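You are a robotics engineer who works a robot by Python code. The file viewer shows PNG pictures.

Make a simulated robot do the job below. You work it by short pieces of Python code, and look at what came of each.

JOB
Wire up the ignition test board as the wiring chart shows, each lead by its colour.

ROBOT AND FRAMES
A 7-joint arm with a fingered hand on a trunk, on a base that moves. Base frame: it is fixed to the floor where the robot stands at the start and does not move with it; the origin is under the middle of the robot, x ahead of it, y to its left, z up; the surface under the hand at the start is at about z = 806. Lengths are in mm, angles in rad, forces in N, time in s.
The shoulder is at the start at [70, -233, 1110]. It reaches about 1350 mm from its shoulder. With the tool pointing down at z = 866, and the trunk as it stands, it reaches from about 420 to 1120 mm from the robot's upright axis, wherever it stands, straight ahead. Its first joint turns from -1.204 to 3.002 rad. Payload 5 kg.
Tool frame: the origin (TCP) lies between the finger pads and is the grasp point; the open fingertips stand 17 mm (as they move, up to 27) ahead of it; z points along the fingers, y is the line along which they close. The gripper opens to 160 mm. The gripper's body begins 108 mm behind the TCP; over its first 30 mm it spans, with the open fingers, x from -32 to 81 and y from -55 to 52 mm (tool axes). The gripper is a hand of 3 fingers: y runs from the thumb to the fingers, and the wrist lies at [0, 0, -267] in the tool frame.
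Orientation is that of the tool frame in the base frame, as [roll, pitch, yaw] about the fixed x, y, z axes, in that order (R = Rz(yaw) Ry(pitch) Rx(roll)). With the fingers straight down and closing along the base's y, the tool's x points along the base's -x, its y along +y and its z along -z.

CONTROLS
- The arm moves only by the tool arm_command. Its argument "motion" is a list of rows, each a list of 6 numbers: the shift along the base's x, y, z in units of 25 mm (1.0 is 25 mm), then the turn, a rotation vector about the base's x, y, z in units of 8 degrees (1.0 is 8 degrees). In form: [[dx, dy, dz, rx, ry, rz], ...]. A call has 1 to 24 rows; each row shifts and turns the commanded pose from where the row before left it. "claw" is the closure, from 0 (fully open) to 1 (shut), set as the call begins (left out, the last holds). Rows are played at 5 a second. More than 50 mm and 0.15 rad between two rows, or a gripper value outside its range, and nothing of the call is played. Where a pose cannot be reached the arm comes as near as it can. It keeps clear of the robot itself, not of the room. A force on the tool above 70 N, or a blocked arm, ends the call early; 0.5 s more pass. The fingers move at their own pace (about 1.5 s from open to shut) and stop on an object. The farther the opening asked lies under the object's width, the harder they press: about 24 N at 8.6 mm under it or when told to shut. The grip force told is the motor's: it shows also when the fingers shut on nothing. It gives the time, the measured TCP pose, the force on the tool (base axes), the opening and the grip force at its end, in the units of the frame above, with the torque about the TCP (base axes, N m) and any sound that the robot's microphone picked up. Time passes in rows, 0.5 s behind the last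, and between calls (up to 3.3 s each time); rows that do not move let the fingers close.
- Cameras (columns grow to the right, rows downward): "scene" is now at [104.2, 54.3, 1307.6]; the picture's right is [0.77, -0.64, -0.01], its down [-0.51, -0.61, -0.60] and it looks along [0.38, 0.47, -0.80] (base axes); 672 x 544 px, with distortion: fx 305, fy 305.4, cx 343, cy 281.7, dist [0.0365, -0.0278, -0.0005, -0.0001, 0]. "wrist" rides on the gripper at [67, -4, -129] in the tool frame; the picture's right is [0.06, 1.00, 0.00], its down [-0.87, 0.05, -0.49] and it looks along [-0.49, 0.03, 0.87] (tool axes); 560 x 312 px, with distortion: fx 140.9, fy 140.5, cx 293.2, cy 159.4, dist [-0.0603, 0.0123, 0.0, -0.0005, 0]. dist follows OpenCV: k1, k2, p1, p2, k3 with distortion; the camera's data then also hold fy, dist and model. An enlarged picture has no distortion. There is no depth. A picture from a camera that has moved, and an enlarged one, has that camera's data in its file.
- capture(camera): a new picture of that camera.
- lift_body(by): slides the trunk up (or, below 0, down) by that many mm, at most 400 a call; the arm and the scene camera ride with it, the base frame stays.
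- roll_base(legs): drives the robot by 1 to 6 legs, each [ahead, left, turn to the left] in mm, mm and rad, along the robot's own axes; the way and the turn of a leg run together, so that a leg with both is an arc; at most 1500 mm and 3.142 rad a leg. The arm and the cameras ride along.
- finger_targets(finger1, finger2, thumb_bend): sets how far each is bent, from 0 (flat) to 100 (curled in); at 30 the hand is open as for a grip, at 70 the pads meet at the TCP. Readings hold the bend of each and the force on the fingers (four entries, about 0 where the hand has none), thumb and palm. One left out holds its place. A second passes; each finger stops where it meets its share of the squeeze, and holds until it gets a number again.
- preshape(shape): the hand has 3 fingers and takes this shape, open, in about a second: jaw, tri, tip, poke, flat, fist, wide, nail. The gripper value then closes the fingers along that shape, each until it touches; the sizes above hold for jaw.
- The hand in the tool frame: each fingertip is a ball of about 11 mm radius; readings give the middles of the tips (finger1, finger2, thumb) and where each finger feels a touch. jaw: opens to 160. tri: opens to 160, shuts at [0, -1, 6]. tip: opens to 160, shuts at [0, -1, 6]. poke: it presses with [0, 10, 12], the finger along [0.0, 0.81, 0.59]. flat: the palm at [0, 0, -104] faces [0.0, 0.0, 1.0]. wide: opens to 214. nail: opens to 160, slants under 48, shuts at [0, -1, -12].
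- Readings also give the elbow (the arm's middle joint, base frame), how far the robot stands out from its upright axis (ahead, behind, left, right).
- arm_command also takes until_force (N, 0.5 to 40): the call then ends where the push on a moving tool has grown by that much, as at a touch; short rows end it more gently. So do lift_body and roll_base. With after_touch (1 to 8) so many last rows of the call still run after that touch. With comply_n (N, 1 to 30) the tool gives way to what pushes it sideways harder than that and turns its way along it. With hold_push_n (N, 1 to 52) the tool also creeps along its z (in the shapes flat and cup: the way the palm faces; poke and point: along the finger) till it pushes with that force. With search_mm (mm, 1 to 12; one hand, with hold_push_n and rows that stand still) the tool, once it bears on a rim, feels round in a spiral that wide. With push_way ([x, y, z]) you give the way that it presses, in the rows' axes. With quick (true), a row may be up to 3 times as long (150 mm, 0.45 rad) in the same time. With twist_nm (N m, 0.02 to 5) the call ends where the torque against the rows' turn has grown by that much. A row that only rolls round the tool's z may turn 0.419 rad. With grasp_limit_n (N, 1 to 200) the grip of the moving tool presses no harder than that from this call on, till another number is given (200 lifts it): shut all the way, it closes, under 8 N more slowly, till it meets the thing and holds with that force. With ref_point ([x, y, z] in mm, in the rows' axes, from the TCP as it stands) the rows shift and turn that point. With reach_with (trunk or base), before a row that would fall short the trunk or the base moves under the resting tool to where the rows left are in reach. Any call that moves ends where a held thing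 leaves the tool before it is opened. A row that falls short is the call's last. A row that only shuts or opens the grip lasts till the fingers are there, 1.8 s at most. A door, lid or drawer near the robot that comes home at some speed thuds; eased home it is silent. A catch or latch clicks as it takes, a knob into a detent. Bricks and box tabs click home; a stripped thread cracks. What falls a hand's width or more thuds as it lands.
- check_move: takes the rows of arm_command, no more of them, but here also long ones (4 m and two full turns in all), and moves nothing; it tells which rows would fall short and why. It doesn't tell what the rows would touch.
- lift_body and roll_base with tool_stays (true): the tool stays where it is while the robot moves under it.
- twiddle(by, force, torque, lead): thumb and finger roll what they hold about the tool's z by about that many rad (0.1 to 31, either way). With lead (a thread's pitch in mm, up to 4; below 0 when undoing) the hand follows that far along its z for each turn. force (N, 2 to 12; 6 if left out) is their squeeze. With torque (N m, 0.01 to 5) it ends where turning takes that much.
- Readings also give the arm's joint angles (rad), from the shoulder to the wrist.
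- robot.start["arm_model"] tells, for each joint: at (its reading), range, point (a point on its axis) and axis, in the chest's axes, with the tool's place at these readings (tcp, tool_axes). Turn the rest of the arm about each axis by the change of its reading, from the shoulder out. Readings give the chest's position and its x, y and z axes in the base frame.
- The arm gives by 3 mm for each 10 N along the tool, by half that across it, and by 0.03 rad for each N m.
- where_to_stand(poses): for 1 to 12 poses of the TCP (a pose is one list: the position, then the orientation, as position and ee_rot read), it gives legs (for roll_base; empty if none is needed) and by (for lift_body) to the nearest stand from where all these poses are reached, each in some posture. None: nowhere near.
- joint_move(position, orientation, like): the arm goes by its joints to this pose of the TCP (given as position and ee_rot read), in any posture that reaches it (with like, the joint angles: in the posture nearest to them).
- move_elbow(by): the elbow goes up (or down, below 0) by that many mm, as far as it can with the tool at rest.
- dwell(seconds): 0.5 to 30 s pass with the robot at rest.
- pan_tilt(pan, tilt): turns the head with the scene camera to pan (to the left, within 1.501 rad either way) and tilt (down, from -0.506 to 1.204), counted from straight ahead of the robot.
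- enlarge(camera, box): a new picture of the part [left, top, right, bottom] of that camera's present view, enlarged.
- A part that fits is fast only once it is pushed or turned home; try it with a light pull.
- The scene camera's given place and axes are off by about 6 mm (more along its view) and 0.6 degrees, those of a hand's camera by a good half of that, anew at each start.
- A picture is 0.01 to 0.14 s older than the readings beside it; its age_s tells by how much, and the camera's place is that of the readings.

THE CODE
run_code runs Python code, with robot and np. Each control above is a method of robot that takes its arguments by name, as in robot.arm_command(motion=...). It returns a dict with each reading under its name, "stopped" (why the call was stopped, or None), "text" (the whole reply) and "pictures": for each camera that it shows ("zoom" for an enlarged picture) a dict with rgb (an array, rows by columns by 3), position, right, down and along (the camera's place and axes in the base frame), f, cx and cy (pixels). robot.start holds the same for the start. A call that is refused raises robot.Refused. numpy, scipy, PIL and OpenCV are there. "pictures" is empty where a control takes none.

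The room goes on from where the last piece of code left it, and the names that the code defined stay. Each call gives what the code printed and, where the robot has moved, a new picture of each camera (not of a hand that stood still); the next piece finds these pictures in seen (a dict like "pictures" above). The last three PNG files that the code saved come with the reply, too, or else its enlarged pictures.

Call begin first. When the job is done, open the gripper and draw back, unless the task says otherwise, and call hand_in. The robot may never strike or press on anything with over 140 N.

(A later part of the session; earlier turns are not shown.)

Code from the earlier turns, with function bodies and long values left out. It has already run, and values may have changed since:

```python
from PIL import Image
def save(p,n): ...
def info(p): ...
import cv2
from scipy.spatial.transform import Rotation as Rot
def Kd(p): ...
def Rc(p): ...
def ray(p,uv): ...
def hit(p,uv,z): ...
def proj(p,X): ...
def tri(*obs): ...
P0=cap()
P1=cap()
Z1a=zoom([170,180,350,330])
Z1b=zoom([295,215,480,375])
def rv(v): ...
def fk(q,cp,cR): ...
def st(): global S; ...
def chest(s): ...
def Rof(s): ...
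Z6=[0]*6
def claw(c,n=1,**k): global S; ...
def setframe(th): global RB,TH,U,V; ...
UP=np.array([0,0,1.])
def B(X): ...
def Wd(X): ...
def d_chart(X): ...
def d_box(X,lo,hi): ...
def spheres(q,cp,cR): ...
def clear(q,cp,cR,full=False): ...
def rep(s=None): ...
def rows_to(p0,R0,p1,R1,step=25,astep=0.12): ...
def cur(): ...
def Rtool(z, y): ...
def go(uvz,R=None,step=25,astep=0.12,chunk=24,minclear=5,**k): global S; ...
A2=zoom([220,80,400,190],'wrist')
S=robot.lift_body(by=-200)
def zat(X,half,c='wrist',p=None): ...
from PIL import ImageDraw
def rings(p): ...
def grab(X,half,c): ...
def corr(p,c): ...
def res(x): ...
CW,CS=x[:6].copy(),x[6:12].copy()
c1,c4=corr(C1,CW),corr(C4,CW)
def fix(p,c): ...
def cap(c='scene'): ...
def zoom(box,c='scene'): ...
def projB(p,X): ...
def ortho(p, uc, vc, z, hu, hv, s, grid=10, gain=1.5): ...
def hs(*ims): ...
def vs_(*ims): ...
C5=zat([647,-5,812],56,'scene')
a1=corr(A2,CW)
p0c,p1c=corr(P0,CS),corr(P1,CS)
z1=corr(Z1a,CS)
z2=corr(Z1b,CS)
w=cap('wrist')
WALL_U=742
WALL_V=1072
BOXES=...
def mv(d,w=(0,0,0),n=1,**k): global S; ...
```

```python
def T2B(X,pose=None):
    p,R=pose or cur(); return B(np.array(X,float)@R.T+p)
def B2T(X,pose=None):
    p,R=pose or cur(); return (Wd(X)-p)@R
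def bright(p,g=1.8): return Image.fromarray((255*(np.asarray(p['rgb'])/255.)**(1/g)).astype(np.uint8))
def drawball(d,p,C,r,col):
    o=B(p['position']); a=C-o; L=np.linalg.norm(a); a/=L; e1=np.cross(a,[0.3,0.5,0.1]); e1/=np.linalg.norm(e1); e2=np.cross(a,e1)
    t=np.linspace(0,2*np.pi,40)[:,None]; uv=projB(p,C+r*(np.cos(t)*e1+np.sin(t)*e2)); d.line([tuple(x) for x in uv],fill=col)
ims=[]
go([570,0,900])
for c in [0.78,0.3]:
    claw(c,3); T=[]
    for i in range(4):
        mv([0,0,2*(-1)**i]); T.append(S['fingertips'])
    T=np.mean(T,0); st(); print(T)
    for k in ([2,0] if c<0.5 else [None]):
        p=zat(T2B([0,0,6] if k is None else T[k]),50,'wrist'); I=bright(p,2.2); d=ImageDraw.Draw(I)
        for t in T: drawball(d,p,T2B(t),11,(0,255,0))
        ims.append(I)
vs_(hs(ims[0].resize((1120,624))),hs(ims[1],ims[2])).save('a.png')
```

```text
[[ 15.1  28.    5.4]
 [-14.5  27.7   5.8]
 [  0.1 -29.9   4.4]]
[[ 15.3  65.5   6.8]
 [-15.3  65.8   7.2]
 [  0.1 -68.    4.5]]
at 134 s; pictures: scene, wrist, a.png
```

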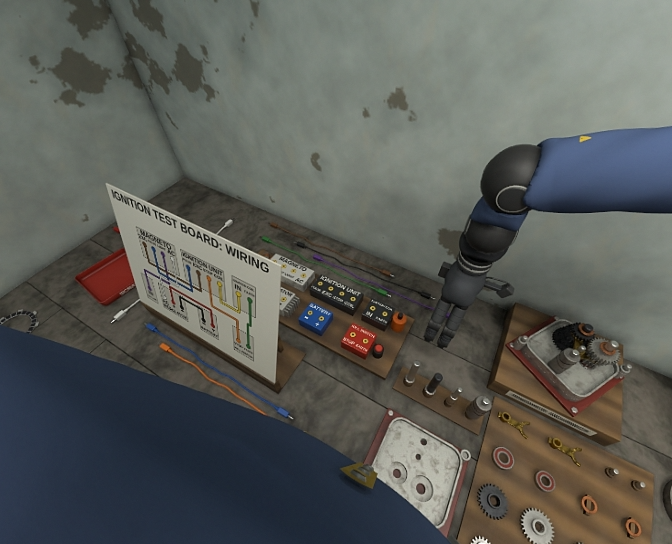

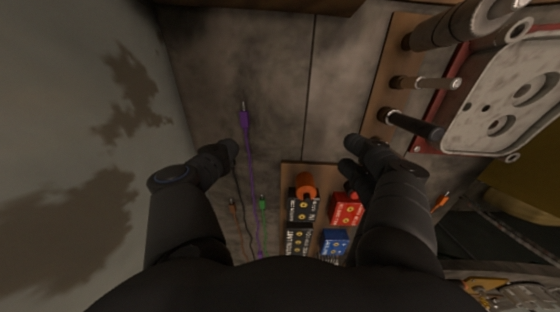

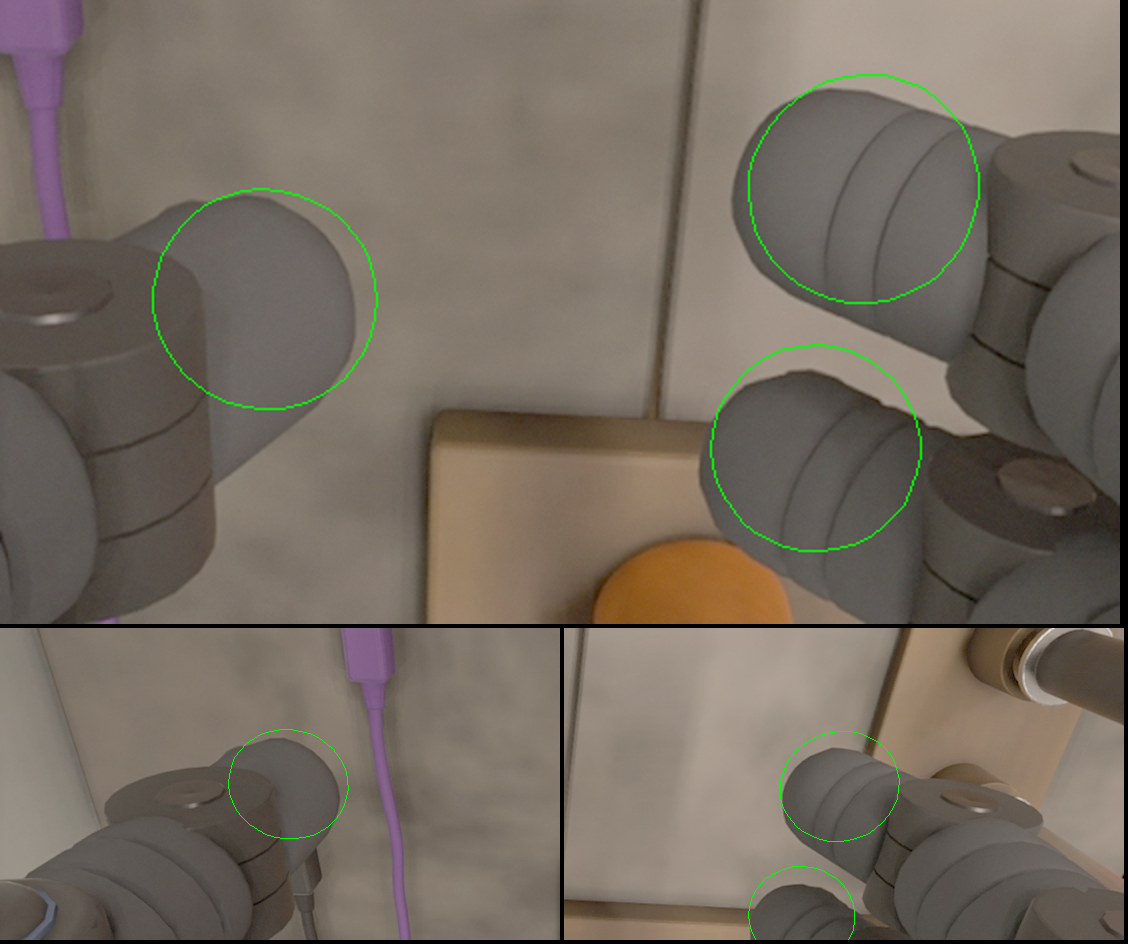

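```python
DEL=np.array([-0.7,-1.8,-3.0])   # true hand (camera-consistent) minus reported, tool axes
ZT=804.0
def goT(X,R,pt=(0,0,0),fine=True,**k):
    # bring tool point pt (hand-true) to bench point X
    tgt=np.array(X,float)-B(R@(np.array(pt,float)+DEL))
    go(tgt,R,**k)
    if fine and not S['stopped']:
        e=tgt-B(S['position']); a=np.linalg.norm(Rot.from_matrix(R@Rof(S).T).as_rotvec())
        if np.linalg.norm(e)>1.3 or a>0.012: go(tgt,R,**k)
    return S
claw(0.8,2)
Rd=Rtool([0,0,-1],[-1,0,0])
goT([647.7,-3,870],Rd); rep()
p=zat([647,-5,810],50,'wrist'); ps=zat([647,-5,830],56,'scene')
hs(ortho(p,647,-5,ZT+6,25,45,7),ortho(p,647,-5,ZT+12,25,45,7)).save('a.png'); save(ps,'b.png')
```

```text
t 137.7 uvz [644.9  -3.3 867. ] F [-0.  -0.2  0.6] w 32.5 g 0.0 stop None q [1.796, 0.124, -2.021, 1.871, -1.11, 0.084, -0.042] elb [ 564.1 -373.4 1415.7] {'wall': (41, 'hand'), 'plinthbase': (112, 'hand'), 'plinth': (84, 'hand')}
at 138 s; pictures: scene, wrist, a.png, b.png
```

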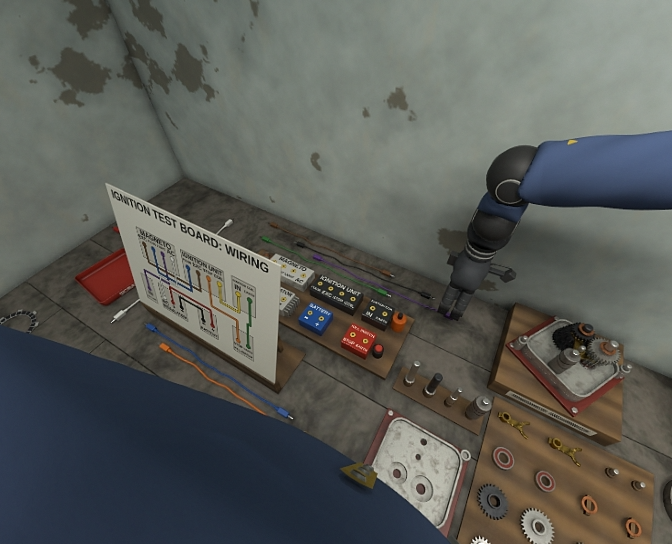

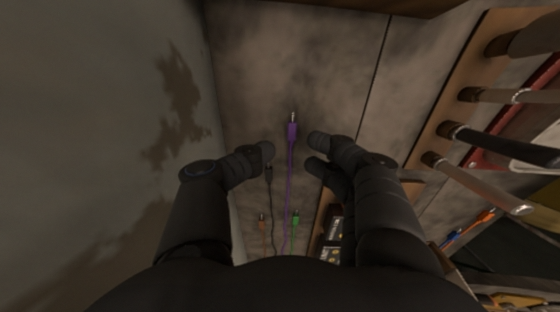

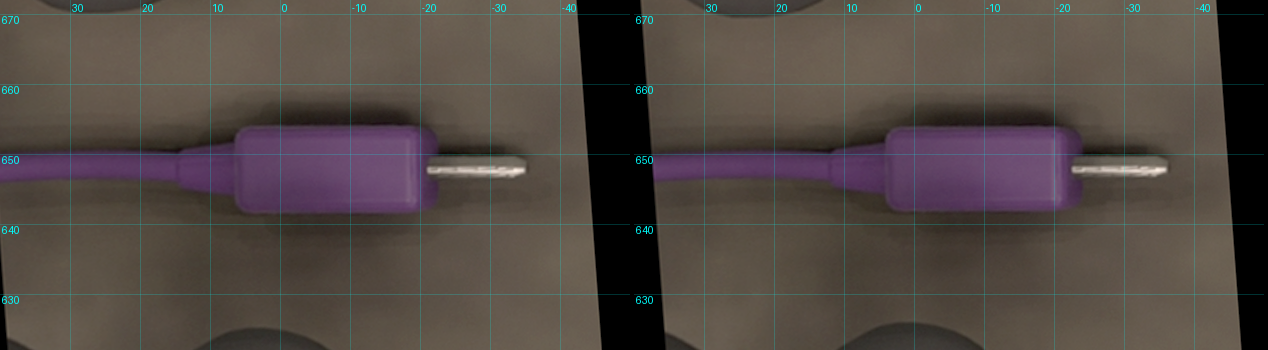

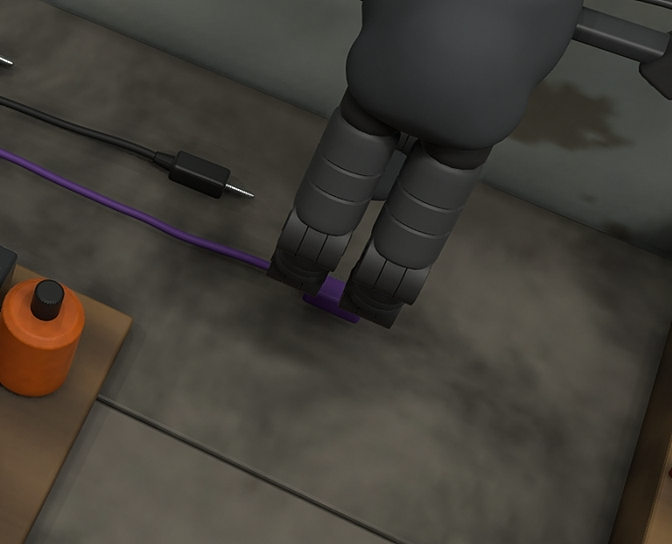

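```python
robot.arm_command(motion=[[0,0,2,0,0,0]]); st()
goT([600,-3,930],Rd)
S=robot.preshape(shape='nail'); claw(0.84,3); print(S['fingertips'],S['width'])
goT([648,-4,840],Rd); goT([648,-4,812],Rd); rep()
mv([0,0,-14],n=8,until_force=2.5); rep(); print(S['fingertips'],S.get('touch'))
S=robot.arm_command(motion=[Z6]*4,claw=1.0,grasp_limit_n=6,hold_push_n=3); print(S['text'])
p=zat(T2B([0,0,-10]),50,'wrist'); 
mv([0,0,32],n=4); rep(); print(S['fingertips'],S.get('touch'),S['finger forces'])
p2=zat(T2B([0,0,-10]),50,'wrist'); hs(bright(p),bright(p2)).save('a.png')
bright(zat(T2B([0,0,-10]),56,'scene')).save('b.png')
```

```text
[[15.3, 23.5, -11.4], [-15.0, 22.8, -11.1], [1.0, -25.1, -12.6]] 26.6
t 149.2 uvz [646.3  -3.4 810.6] F [-0.4 -0.5 -0.9] w 26.5 g 0.1 stop None q [1.721, 0.113, -2.061, 1.831, -1.077, 0.023, -0.063] elb [ 567.8 -371.2 1376.7] {'wall': (40, 'hand'), 'top': (101, 'hand'), 'plinthbase': (69, 'hand'), 'plinth': (82, 'hand')}
t 151.3 uvz [645.8  -4.3 799.4] F [-0.4 -0.7  0.7] w 26.5 g 0.1 stop stopped in row 8: the force on the tool changed by as much as was asked; the commanded pose now lies on the row's line, as far along as the tool got q [1.724, 0.106, -2.077, 1.824, -1.061, 0.024, -0.063] elb [ 570.2 -369.8 1369.2] {'wall': (39, 'hand'), 'top': (88, 'hand'), 'plinthbase': (63, 'hand'), 'plinth': (82, 'hand')}
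[[15.3, 23.5, -11.4], [-15.0, 22.8, -11.1], [1.0, -25.1, -12.6]] None
time: 153.3
position: [636.0, 111.1, 799.1]
ee_rot: [3.141, 0.001, -1.393]
force: [-1.2, -0.4, 2.2]
mean force: [-0.76, 0.13, 2.44]
wrist_torque: [0.02, 0.02, 0.0]
width: 5.3
grasp_force: 6.1
shape: nail
bend: [73.0, 74.0, 59.0]
finger forces: [4.5, 2.9, 0.0, 0.0, 6.3, 0.0]
fingertips: [[16.1, 11.8, -11.6], [-14.2, 11.3, -12.0], [-0.7, -18.2, -13.3]]
touch: [[15.1, 5.8, -9.6], [-15.0, 4.2, -7.2], [1.0, -7.2, -13.9]]
joint angles: [1.723, 0.106, -2.077, 1.824, -1.061, 0.024, -0.063]
elbow: [627.1, -260.5, 1367.3]
joints allow a turn about the tool's z of: [3.142, -3.142]
trunk travel left (down, up): [-692.0, 248.0]
robot x, y, heading: [-3.9, 1.1, -0.001]
stands out: [722.0, 280.0, 280.0, 349.0]
chest position: [6.2, -2.5, 1301.1]
chest axes: [[1.0, 0.0, -0.0047], [0.0, 1.0, 0.0016], [0.0047, -0.0016, 1.0]]
head pan, tilt: [0.7, 0.901]
t 154.8 uvz [646.5  -3.5 829.5] F [-1.   0.4  0.4] w 4.9 g 5.9 stop None q [1.758, 0.117, -2.047, 1.848, -1.086, 0.054, -0.049] elb [ 566.7 -373.1 1384.6] {'wall': (40, 'hand'), 'top': (119, 'hand'), 'plinthbase': (82, 'hand'), 'plinth': (83, 'hand')}
[[14.9, 13.2, -11.2], [-15.0, 10.7, -10.6], [0.0, -15.9, -12.8]] [[13.7, 4.4, -12.6], [-15.6, 2.8, -8.4], [1.2, -7.8, -11.6]] [3.2, 2.0, 0.0, 0.1, 5.8, 0.1]
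at 155 s; pictures: scene, wrist, a.png, b.png
```

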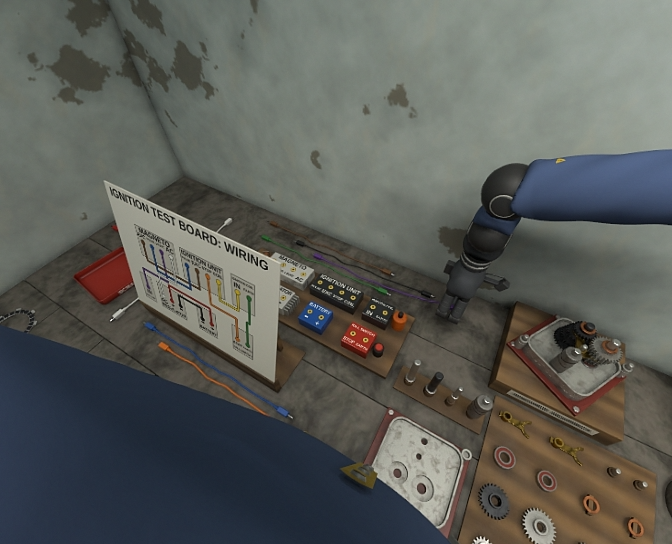

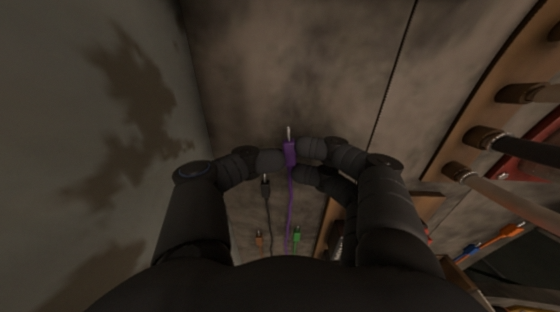

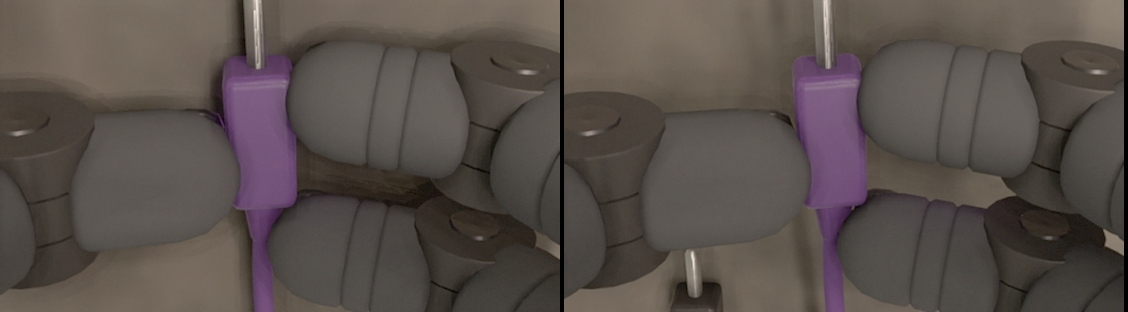

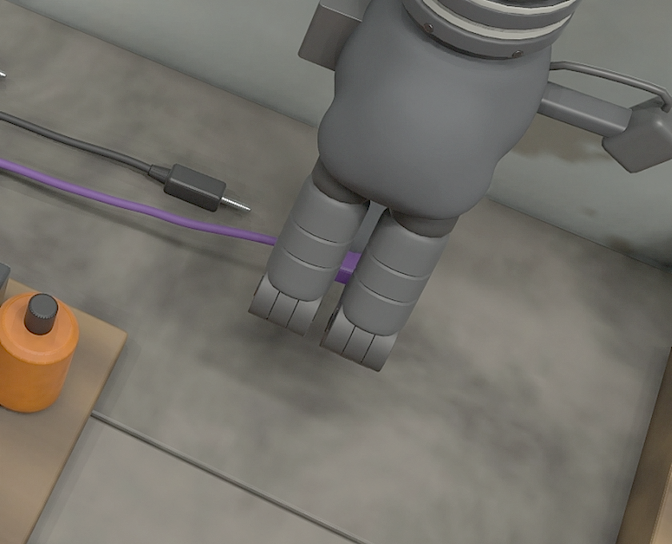

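```python
mv([0,0,50],n=4)
Rp=Rtool([0,0,-1],[0,1,0])
PIN=np.array([31.5,-1,-7.1])
goT([605,160,880],Rp,pt=PIN,step=15,astep=0.1); rep()
goT([582,160,843],Rp,pt=PIN,step=10); rep()
print(S['fingertips'],S.get('touch'),S['finger forces'])
p2=zat(T2B([15,0,-10]),50,'wrist'); bright(p2).save('a.png')
bright(zat(T2B([0,0,-10]),90,'scene'),1.3).save('b.png')
```

```text
t 160.7 uvz [636.  161.4 869.5] F [ 0.4 -0.3  0.2] w 4.8 g 6.1 stop None q [1.719, -0.126, -1.902, 1.677, -1.208, 0.105, 1.62] elb [ 585.9 -236.2 1378.3] {'wall': (56, 'fore')}
t 162.8 uvz [612.8 162.8 832.6] F [-0.  -0.1 -1. ] w 4.8 g 6.2 stop None q [1.679, -0.136, -1.932, 1.702, -1.189, 0.061, 1.658] elb [ 589.3 -231.2 1352.6] {'wall': (78, 'fore')}
[[14.9, 13.2, -11.2], [-15.0, 10.7, -10.6], [-0.3, -17.4, -13.2]] [[13.8, 3.8, -12.2], [-14.5, 2.7, -7.7], [1.3, -6.7, -10.6]] [3.3, 2.1, 0.1, 0.0, 5.6, 0.0]
at 163 s; pictures: scene, wrist, a.png, b.png
```

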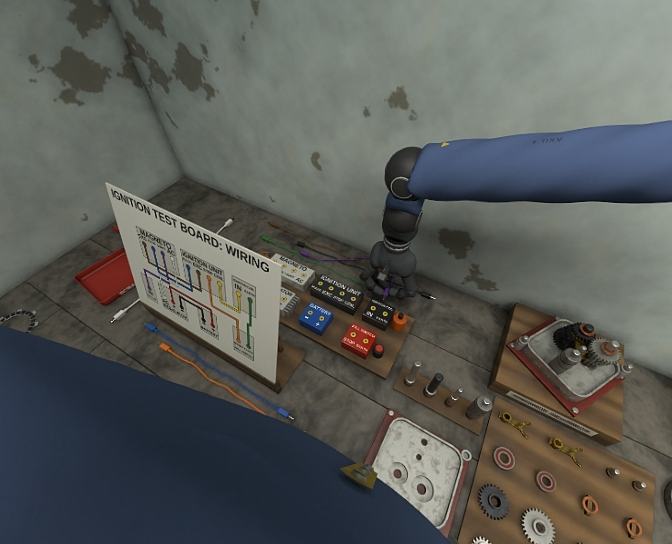

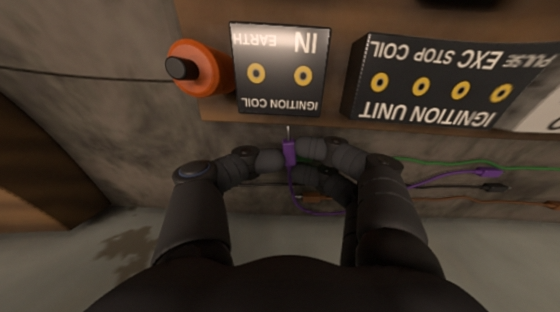

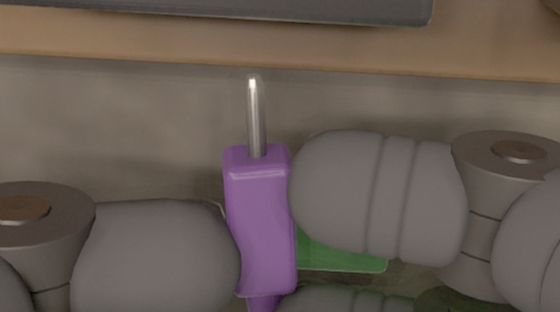

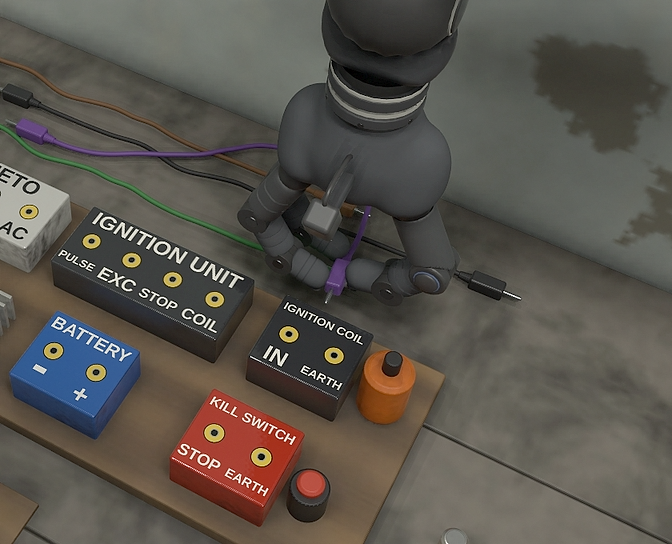

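```python
mv([-14,0,0],n=9,until_force=1.5,grasp_limit_n=4); rep(); print(T2B(PIN+DEL))
def arc(t0,t1,L=32,n=None):
    ts=np.radians(np.linspace(t0,t1,(n or int(abs(t1-t0)/5))+1)); P=np.c_[L*np.cos(ts),0*ts,L*np.sin(ts)]
    return np.diff(P,axis=0)
def play(ds,**k):
    global S
    S=robot.arm_command(motion=[[float(x) for x in Wd(d)/25]+[0,0,0] for d in ds],**k); return S
play(np.r_[np.zeros((2,3)),arc(8,38,n=10)],hold_push_n=2.5,push_way=[float(x) for x in -U]); rep()
print(S['fingertips'],S.get('touch'),S['finger forces'])
p2=zat(T2B([15,0,-5]),50,'wrist'); bright(p2).save('a.png')
bright(zat(T2B([0,0,-10]),56,'scene'),1.3).save('b.png')
```

```text
t 169.0 uvz [603.8 162.7 831.8] F [-0.  -0.1  0. ] w 4.3 g 4.2 stop stopped in row 8: the force on the tool changed by as much as was asked; the commanded pose now lies on the row's line, as far along as the tool got q [1.677, -0.136, -1.927, 1.721, -1.194, 0.054, 1.674] elb [ 587.1 -231.8 1351.4] {'wall': (85, 'fore')}
[573.1 160.1 842.1]
t 171.7 uvz [594.4 162.9 847.9] F [0.7 0.6 1.2] w 4.0 g 3.9 stop None q [1.693, -0.129, -1.906, 1.751, -1.208, 0.059, 1.698] elb [ 589.1 -232.7 1363.7] {'wall': (86, 'upper')}
[[15.2, 11.4, -11.2], [-15.0, 10.5, -12.1], [-0.3, -17.4, -13.2]] [[13.9, 3.5, -12.2], [-13.0, 3.2, -5.2], [1.9, -7.4, -10.0]] [3.0, 1.5, 0.0, 0.0, 4.4, 0.1]
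at 172 s; pictures: scene, wrist, a.png, b.png
```

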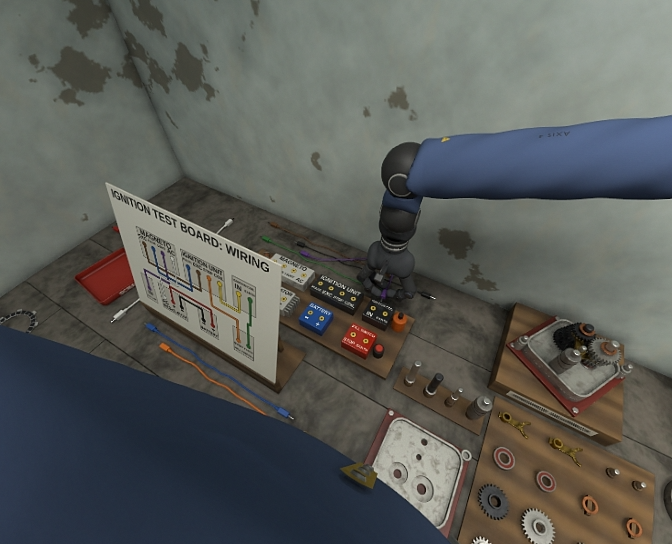

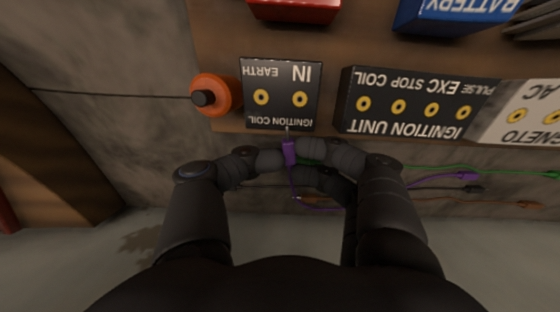

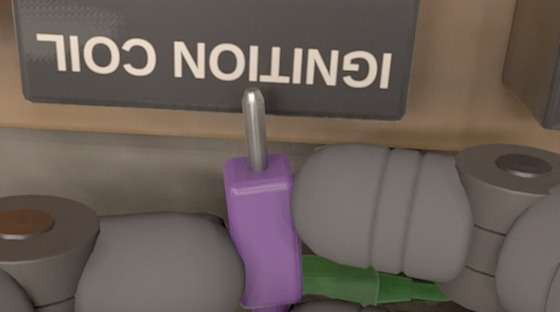

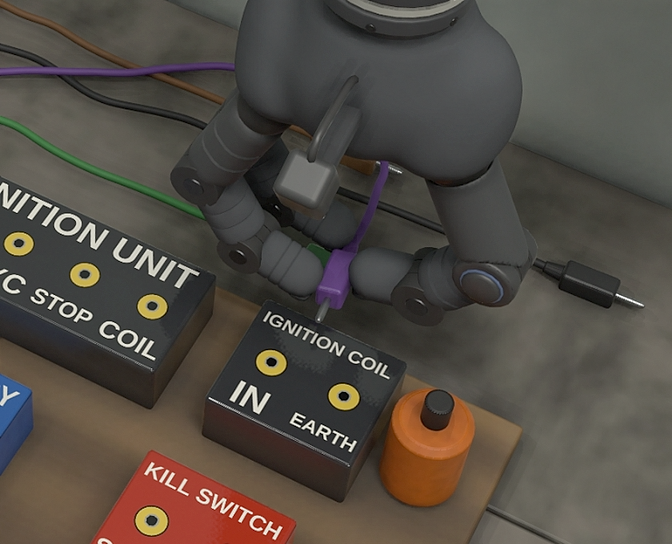

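```python
mv([15,0,15],n=3)
def Rpin(az,tilt,roll=0):
    # tool x heading az (deg, from +u toward +v), pitched down by tilt, then rolled so that the finger side rises
    h=np.array([np.cos(np.radians(az)),np.sin(np.radians(az)),0]); y=np.cross(-UP,h)
    R=np.array([h,y,-UP]).T
    R=rv(-y*np.radians(tilt))@R
    R=rv(-h*np.radians(roll))@R
    return RB@R
R1=Rpin(180+15,35,8); print(np.round(B(R1.T),2).tolist())
PIN=np.array([31,-1,-5.5])
for nm,pt in dict(front=[15,11,-11.5],disc=[28,45,0],disc2=[28,45,-24],thumb=[0,-17,-13],tdisc=[13,-45,-12],cam=[67,-4,-129]).items(): print(nm,B(R1@(np.array(pt)-PIN)))
```

```text
[[-0.81, -0.13, -0.57], [-0.26, 0.96, 0.14], [0.52, 0.26, -0.81]]
front [ 6.8 12.1 15.6]
disc [-6.5 45.8  3.6]
disc2 [-19.1  39.6  23.1]
thumb [ 25.3 -13.1  21.5]
tdisc [ 22.5 -41.3   9.4]
cam [-93.2 -39.7  79.3]
at 173 s; pictures: scene, wrist
```

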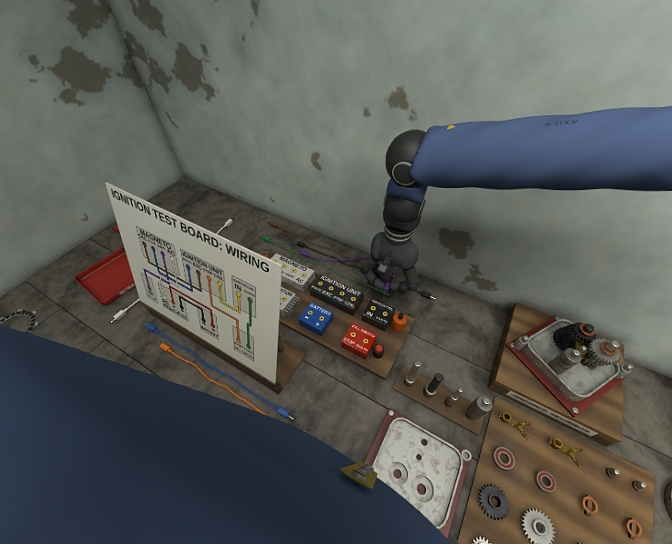

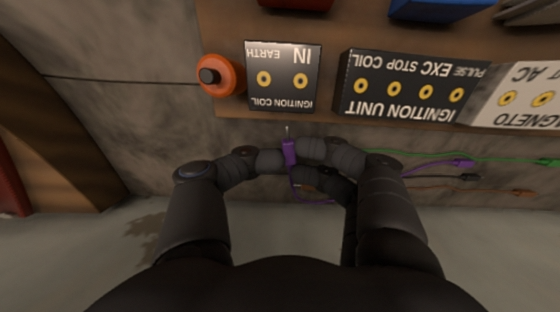

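```python
R1=Rpin(160,35,8)
for nm,pt in dict(front=[15,11,-11.5],disc=[28,45,0],disc2=[28,45,-24],thumb=[0,-17,-13],tdisc=[13,-45,-12],cam=[67,-4,-129]).items(): print(nm,B(R1@(np.array(pt)-PIN)))
goT([590,160,870],R1,pt=PIN,step=10,astep=0.1); rep()
goT([578,160,840],R1,pt=PIN,step=10); rep()
mv([-10,0,0],n=7,until_force=1.5); rep(); print(T2B(PIN+DEL),S.get('touch'),S['finger forces'])
ims=[bright(zat(T2B([15,0,-5]),50,'wrist'))]
h=np.array([np.cos(np.radians(160)),np.sin(np.radians(160)),0])
def arch(t0,t1,h,L=32,n=None): 
    d=arc(t0,t1,L,n); return -d[:,:1]*h+d[:,2:]*UP
for t in [44,52,60]:
    play(arch(t,t+8,h,n=3)+[-0.3,0,0]); print(t,B(S['position']),B(S['force']),S.get('touch'),S['finger forces'],S['width'])
ims.append(bright(zat(T2B([15,0,-5]),50,'wrist'))); hs(*ims).save('a.png')
bright(zat(T2B([0,0,-10]),56,'scene'),1.3).save('b.png')
```

```text
front [12.5  6.  15.6]
disc [21.  41.2  3.6]
disc2 [ 7.1 43.4 23.1]
thumb [ 13.3 -25.2  21.5]
tdisc [ -5.3 -46.8   9.4]
cam [-99.1  21.   79.3]
t 175.7 uvz [617.9 149.9 882.9] F [-0.1  0.4 -0.1] w 4.0 g 4.1 stop None q [1.843, -0.332, -2.047, 1.963, -1.36, -0.452, 2.541] elb [ 562.  -118.9 1431.8] {'wall': (112, 'upper'), 'chart': (86, 'fore'), 'top': (119, 'hand'), 'shafts': (117, 'hand')}
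t 177.7 uvz [605.7 151.8 850.2] F [0.6 0.8 0.2] w 3.7 g 3.1 stop None q [1.803, -0.365, -2.091, 1.953, -1.354, -0.485, 2.578] elb [ 567.1 -105.5 1407.7] {'wall': (111, 'upper'), 'chart': (82, 'fore'), 'top': (87, 'hand'), 'shafts': (102, 'hand')}
t 178.7 uvz [605.1 151.4 850.4] F [ 1.2 -0.5  1.5] w 3.6 g 3.9 stop stopped in row 3: the force on the tool changed by as much as was asked; the commanded pose now lies on the row's line, as far along as the tool got q [1.801, -0.365, -2.091, 1.955, -1.356, -0.485, 2.578] elb [ 564.4 -108.3 1411.1] {'wall': (111, 'upper'), 'chart': (82, 'fore'), 'top': (87, 'hand'), 'shafts': (100, 'hand')}
[576.7 160.3 839.8] [[13.8, 3.7, -13.3], [-13.4, 2.8, -5.6], [2.7, -6.8, -8.6]] [3.1, 1.7, 0.0, 0.1, 5.4, 0.0]
44 [600.4 152.7 853. ] [4.2 0.2 1.5] [[14.3, 3.9, -10.7], [-13.0, 3.0, -7.0], [2.7, -7.4, -9.4]] [2.9, 2.8, 0.0, 0.1, 5.5, 0.0] 3.6
52 [594.7 153.3 856.6] [ 1.6 -0.3  1.2] [[10.9, 3.7, -2.7], [-9.1, 3.1, -3.4], [6.7, -8.1, -3.3]] [3.5, 1.1, 0.1, 0.0, 5.8, 0.0] 3.1
60 [592.5 154.3 857.7] [0.9 0.1 1. ] [[11.4, 3.7, -1.7], [-10.7, 2.1, -4.3], [3.3, -6.6, -3.6]] [2.5, 1.4, 0.1, 0.0, 2.9, 0.0] 3.1
at 181 s; pictures: scene, wrist, a.png, b.png
```

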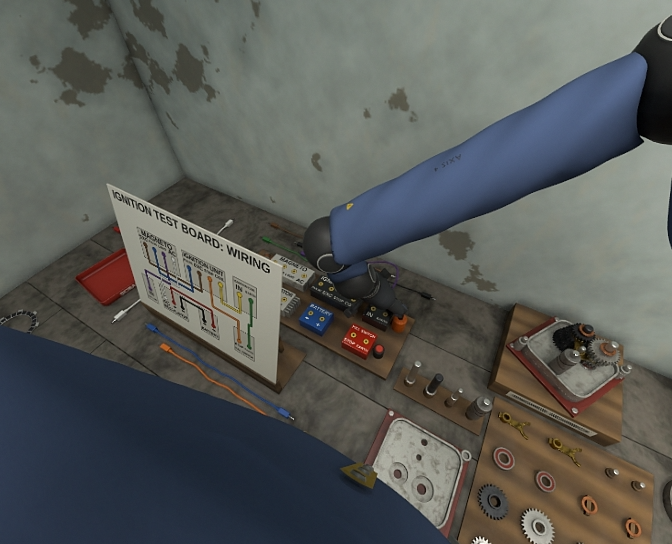

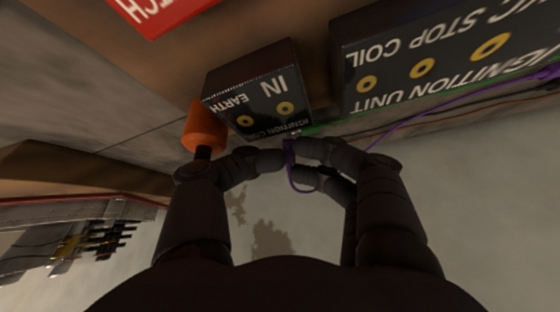

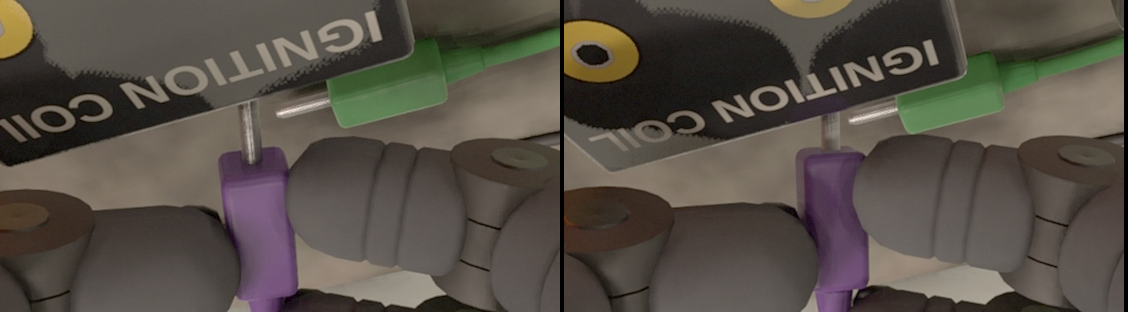

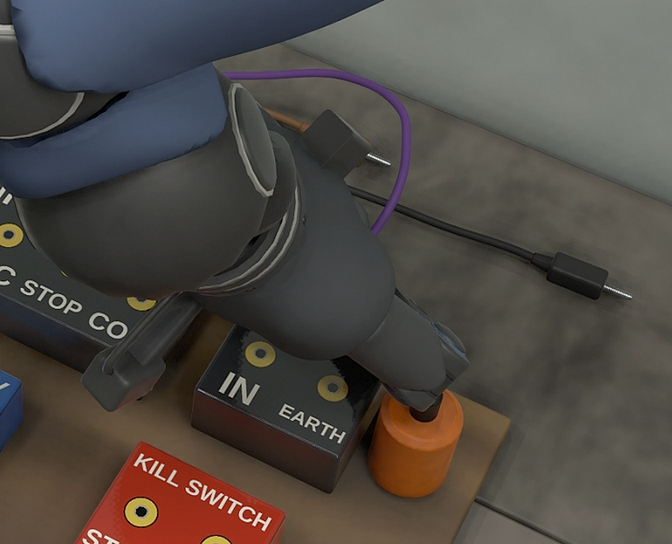

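```python
mv([15,0,10],n=4,grasp_limit_n=6); mv([0,0,20],n=3)
go([630,100,880],Rpin(225,10,0),step=10,astep=0.1)
go([640,20,860],Rd,step=10,astep=0.1); rep(); print(S.get('touch'))
go([643,5,815]); mv([0,0,-18],n=12,until_force=2); rep(); print(S.get('touch'))
ims=[bright(zat(T2B([10,0,-5]),50,'wrist'))]
claw(0.84,3); mv([0,0,60],n=5)
ims.append(bright(zat([643,5,810],50,'wrist'))); hs(*ims).save('a.png')
```

```text
t 188.8 uvz [642.5  20.8 859.6] F [-0.5  0.3 -0.9] w 3.0 g 6.6 stop None q [1.99, -0.049, -2.283, 1.88, -0.771, 0.194, 0.11] elb [ 548.8 -279.1 1514.9] {'wall': (45, 'hand'), 'plinth': (109, 'hand')}
[[12.0, 3.9, -1.7], [-10.3, 3.2, -3.0], [4.9, -8.1, -2.7]]
t 191.5 uvz [641.3   5.4 809.3] F [0.1 0.1 0.6] w 3.0 g 5.8 stop stopped in row 5: the force on the tool changed by as much as was asked; the commanded pose now lies on the row's line, as far along as the tool got q [1.859, 0.005, -2.244, 1.847, -0.859, 0.103, 0.035] elb [ 567.8 -314.1 1444.5] {'wall': (44, 'hand'), 'top': (99, 'hand'), 'plinthbase': (78, 'hand'), 'plinth': (94, 'hand')}
[[9.0, 4.6, -1.0], [-9.7, 3.2, -1.8], [4.9, -8.2, -3.2]]
at 195 s; pictures: scene, wrist, a.png
```

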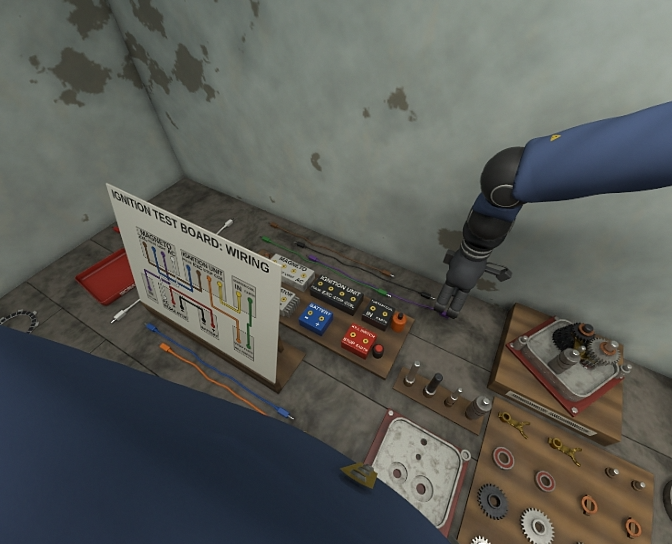

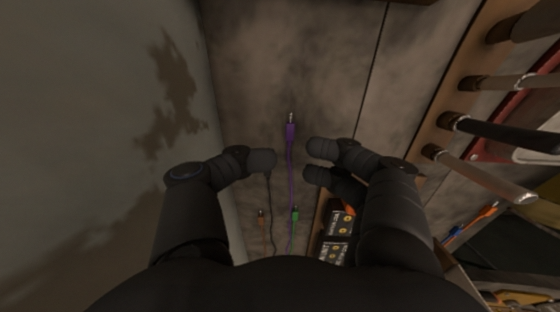

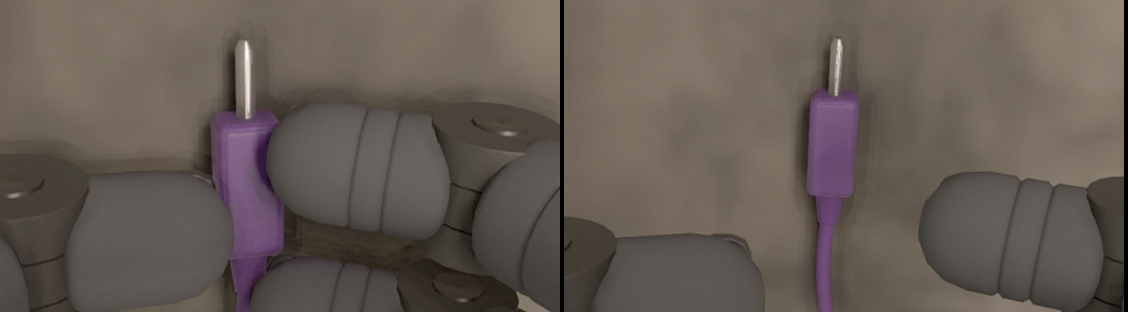

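```python
go([600,0,1000]); go([520,-30,1150],Rtool([0.5,0,-1],[0,1,0]),step=20,astep=0.1); rep()
def orthoT(p,plane,val,a0,a1,b0,b1,s=4,gain=2.0):
    pose=p['tcp']; A_=a0+(np.arange(int((a1-a0)*s))+0.5)/s; B_=b0+(np.arange(int((b1-b0)*s))+0.5)/s
    aa,bb=np.meshgrid(A_,B_); c=np.full(aa.size,float(val))
    X={'x':np.c_[c,aa.ravel(),bb.ravel()],'y':np.c_[aa.ravel(),c,bb.ravel()],'z':np.c_[bb.ravel(),aa.ravel(),c]}[plane]
    uv=projB(p,T2B(X+DEL,pose)).astype(np.float32).reshape(*aa.shape,2)
    im=cv2.remap(np.asarray(p['rgb']).astype(np.uint8),uv[...,0],uv[...,1],cv2.INTER_CUBIC)
    I=Image.fromarray((255*(im/255.)**(1/gain)).astype(np.uint8)); d=ImageDraw.Draw(I,'RGBA')
    for a in range(int(np.ceil(a0/10)*10),int(a1),10): d.line([(a-a0)*s,0,(a-a0)*s,I.height],fill=(0,255,255,60)); d.text(((a-a0)*s+2,2),str(a),fill=(255,255,0,255))
    for b in range(int(np.ceil(b0/10)*10),int(b1),10): d.line([0,(b-b0)*s,I.width,(b-b0)*s],fill=(0,255,255,60)); d.text((2,(b-b0)*s),str(b),fill=(255,255,0,255))
    return I
robot.pan_tilt(pan=0.1,tilt=0.7); st()
pc=B(cap()['position']); X=np.array([480,-30,1150.]); xd=(pc-X)/np.linalg.norm(pc-X); yd=np.cross(xd,UP); yd/=np.linalg.norm(yd)
go(X,Rtool(np.cross(xd,yd),yd),step=20,astep=0.1); rep(); print(B2T(pc))
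claw(0.92,3); pn=zat(T2B([0,0,-40]),60,'scene'); print(S['fingertips'])
S=robot.preshape(shape='jaw'); claw(0.92,3); pj=zat(T2B([0,0,-40]),60,'scene'); print(S['fingertips'])
hs(orthoT(pn,'x',15,-90,90,-110,30),orthoT(pj,'x',15,-90,90,-110,30)).save('a.png')
```

```text
t 200.2 uvz [ 519.1  -31.2 1150.6] F [-0.4 -0.1 -0.2] w 25.1 g 0.2 stop None q [2.377, 0.195, -1.841, 2.459, -1.117, 0.009, 2.072] elb [ 396.8 -382.  1706.3] {}
t 205.4 uvz [ 479.6  -30.5 1151.3] F [-1.2  0.5  0.2] w 25.1 g 0.1 stop None q [2.129, 0.15, -2.033, 1.861, -1.187, 1.265, 1.426] elb [ 494.3 -375.9 1590.4] {'wall': (13, 'fore')}
[504.3   0.3   0.7]
[[14.5, 17.3, -12.2], [-15.5, 17.0, -11.9], [0.0, -17.8, -13.1]]
[[15.2, 17.1, 5.5], [-15.0, 16.9, 5.8], [-0.2, -18.7, 5.4]]
at 212 s; pictures: scene, wrist, a.png
```

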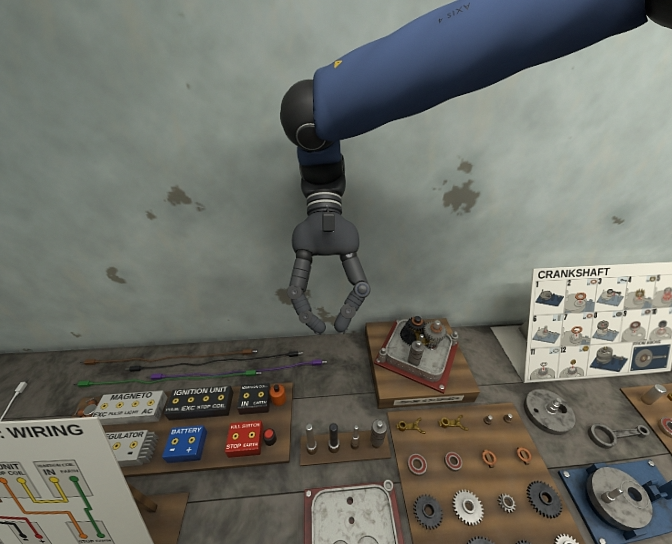

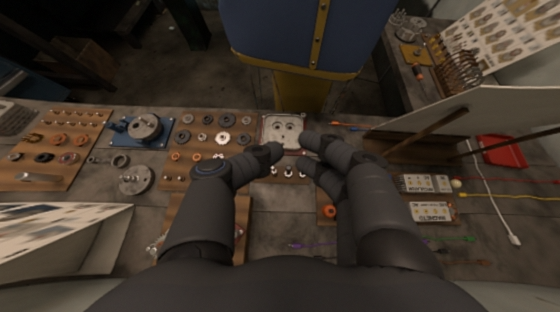

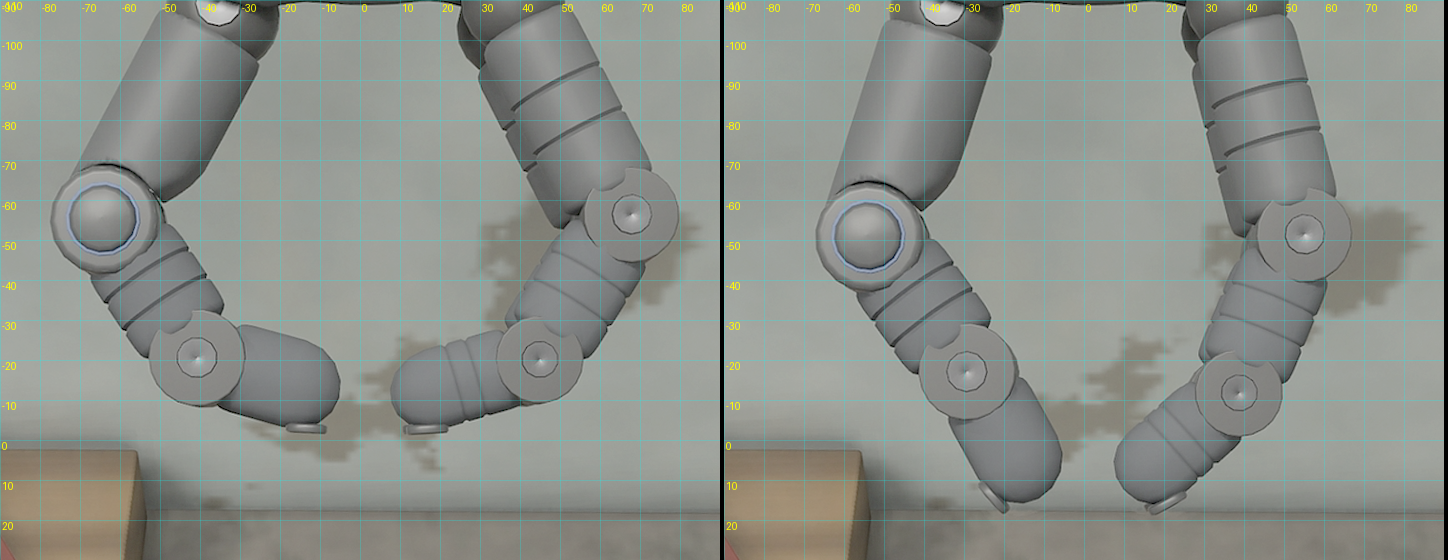

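```python
HS=np.array([(0,0,-267,52),(0,0,-220,42),(0,0,-180,42),(0,-20,-135,36),(0,20,-135,36),(67,-4,-129,20),(40,-4,-129,12),(15,56,-51,15),(-15,56,-51,15),(0,-57,-51,16)],float)
def hclear(p,R):
    X=B(HS[:,:3]@R.T+p); r=HS[:,3]
    D={'wall':WALL_U-X[:,0]-r,'lwall':WALL_V-X[:,1]-r,'chart':d_chart(X)-r,'top':X[:,2]-801-r}
    for k,(lo,hi) in BOXES.items(): D[k]=d_box(X,lo,hi)-r
    k=min(D,key=lambda k:D[k].min()); return round(float(D[k].min())),k,int(D[k].argmin())
def go(uvz,R=None,step=25,astep=0.12,chunk=12,minclear=5,hmin=8,**k):
    global S
    p0,R0=cur(); R=R0 if R is None else R; p1=Wd(uvz); rows=rows_to(p0,R0,p1,R,step,astep)
    w=Rot.from_matrix(R@R0.T).as_rotvec()
    hc=min(hclear(p0+t*(p1-p0),rv(w*t)@R0) for t in np.linspace(0.05,1,20))
    if hc[0]<min(hmin,hclear(p0,R0)[0]-1): raise Exception(f'hand clearance {hc}')
    for i in range(0,len(rows),chunk):
        S=robot.arm_command(motion=[[float(x) for x in r] for r in rows[i:i+chunk]],**k)
        if S['stopped']: print('STOPPED',S['stopped'][:90]); break
        if i+chunk<len(rows) and clear(S['joint angles'],*chest(S))<minclear: rep(); raise Exception('LOW CLEARANCE')
    return S
go([470,-30,1100],Rtool([0.2,0,-1],[0,1,0]),step=20,astep=0.1); rep()
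def ft(**k):
    global S
    S=robot.finger_targets(**k); print(k,S['shape'],S['bend'],S['fingertips'],S['finger forces'],S['grasp_force'],S.get('touch'))
S=robot.preshape(shape='nail'); claw(0.84,3); print(S['bend'],S['fingertips'])
ft(finger2=45); ft(finger1=74); ft(thumb_bend=60); ft(finger1=80,thumb_bend=80); ft(finger2=90); ft(finger2=100); ft(finger2=0); ft(finger1=60,thumb_bend=50)
```

```text
t 214.5 uvz [ 470.   -27.  1099.3] F [-1.1  0.3 -0.5] w 12.6 g 0.1 stop None q [2.264, 0.209, -1.827, 2.431, -1.082, 0.183, 2.039] elb [ 439.  -398.8 1657.7] {}
[69.0, 69.0, 54.0] [[15.8, 23.8, -12.1], [-15.0, 24.0, -12.0], [0.6, -24.5, -12.6]]
{'finger2': 45} fingers [69.0, 62.0, 54.0] [[15.8, 23.8, -12.1], [-15.0, 34.1, -8.0], [0.6, -24.5, -12.6]] [0.0, 0.0, 0.0, 0.1, 0.1, 0.1] 0.1 None
{'finger1': 74} fingers [71.0, 58.0, 55.0] [[15.0, 16.8, -8.4], [-14.4, 38.3, -3.7], [0.6, -24.5, -12.6]] [0.1, 0.1, 0.0, 0.0, 0.0, 0.0] 0.1 None
{'thumb_bend': 60} fingers [73.0, 55.0, 60.0] [[15.3, 9.3, -4.5], [-14.8, 43.3, -0.5], [0.8, -19.2, -9.9]] [0.1, 0.0, 0.0, 0.0, 0.0, 0.0] 0.0 None
{'finger1': 80, 'thumb_bend': 80} fingers [75.0, 51.0, 66.0] [[15.4, 4.0, -4.4], [-15.4, 49.2, 3.1], [-0.2, -6.8, -10.5]] [0.0, 0.1, 0.1, 0.0, 0.0, 0.0] 0.1 None
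{'finger2': 90} fingers [73.0, 58.0, 86.0] [[14.8, 6.3, -1.6], [-15.0, 35.9, 2.1], [0.4, -2.8, -7.6]] [0.0, 0.0, 0.0, 0.1, 0.0, 0.0] 0.1 None
{'finger2': 100} fingers [71.0, 68.0, 76.0] [[15.3, 11.4, 2.7], [-15.6, 19.5, -0.8], [0.1, 2.7, -4.9]] [0.0, 0.0, 0.0, 0.1, 0.0, 0.0] 0.1 None
{'finger2': 0} fingers [70.0, 59.0, 78.0] [[14.6, 11.4, 1.5], [-15.4, 33.5, 4.6], [-0.1, 4.1, -5.1]] [0.0, 0.0, 0.1, 0.0, 0.0, 0.0] 0.0 None
{'finger1': 60, 'thumb_bend': 50} fingers [62.0, 48.0, 67.0] [[14.5, 27.2, 5.9], [-15.5, 53.0, 6.9], [-0.1, -15.2, 3.3]] [0.0, 0.0, 0.1, 0.0, 0.0, 0.1] 0.2 None
at 229 s; pictures: scene, wrist
```

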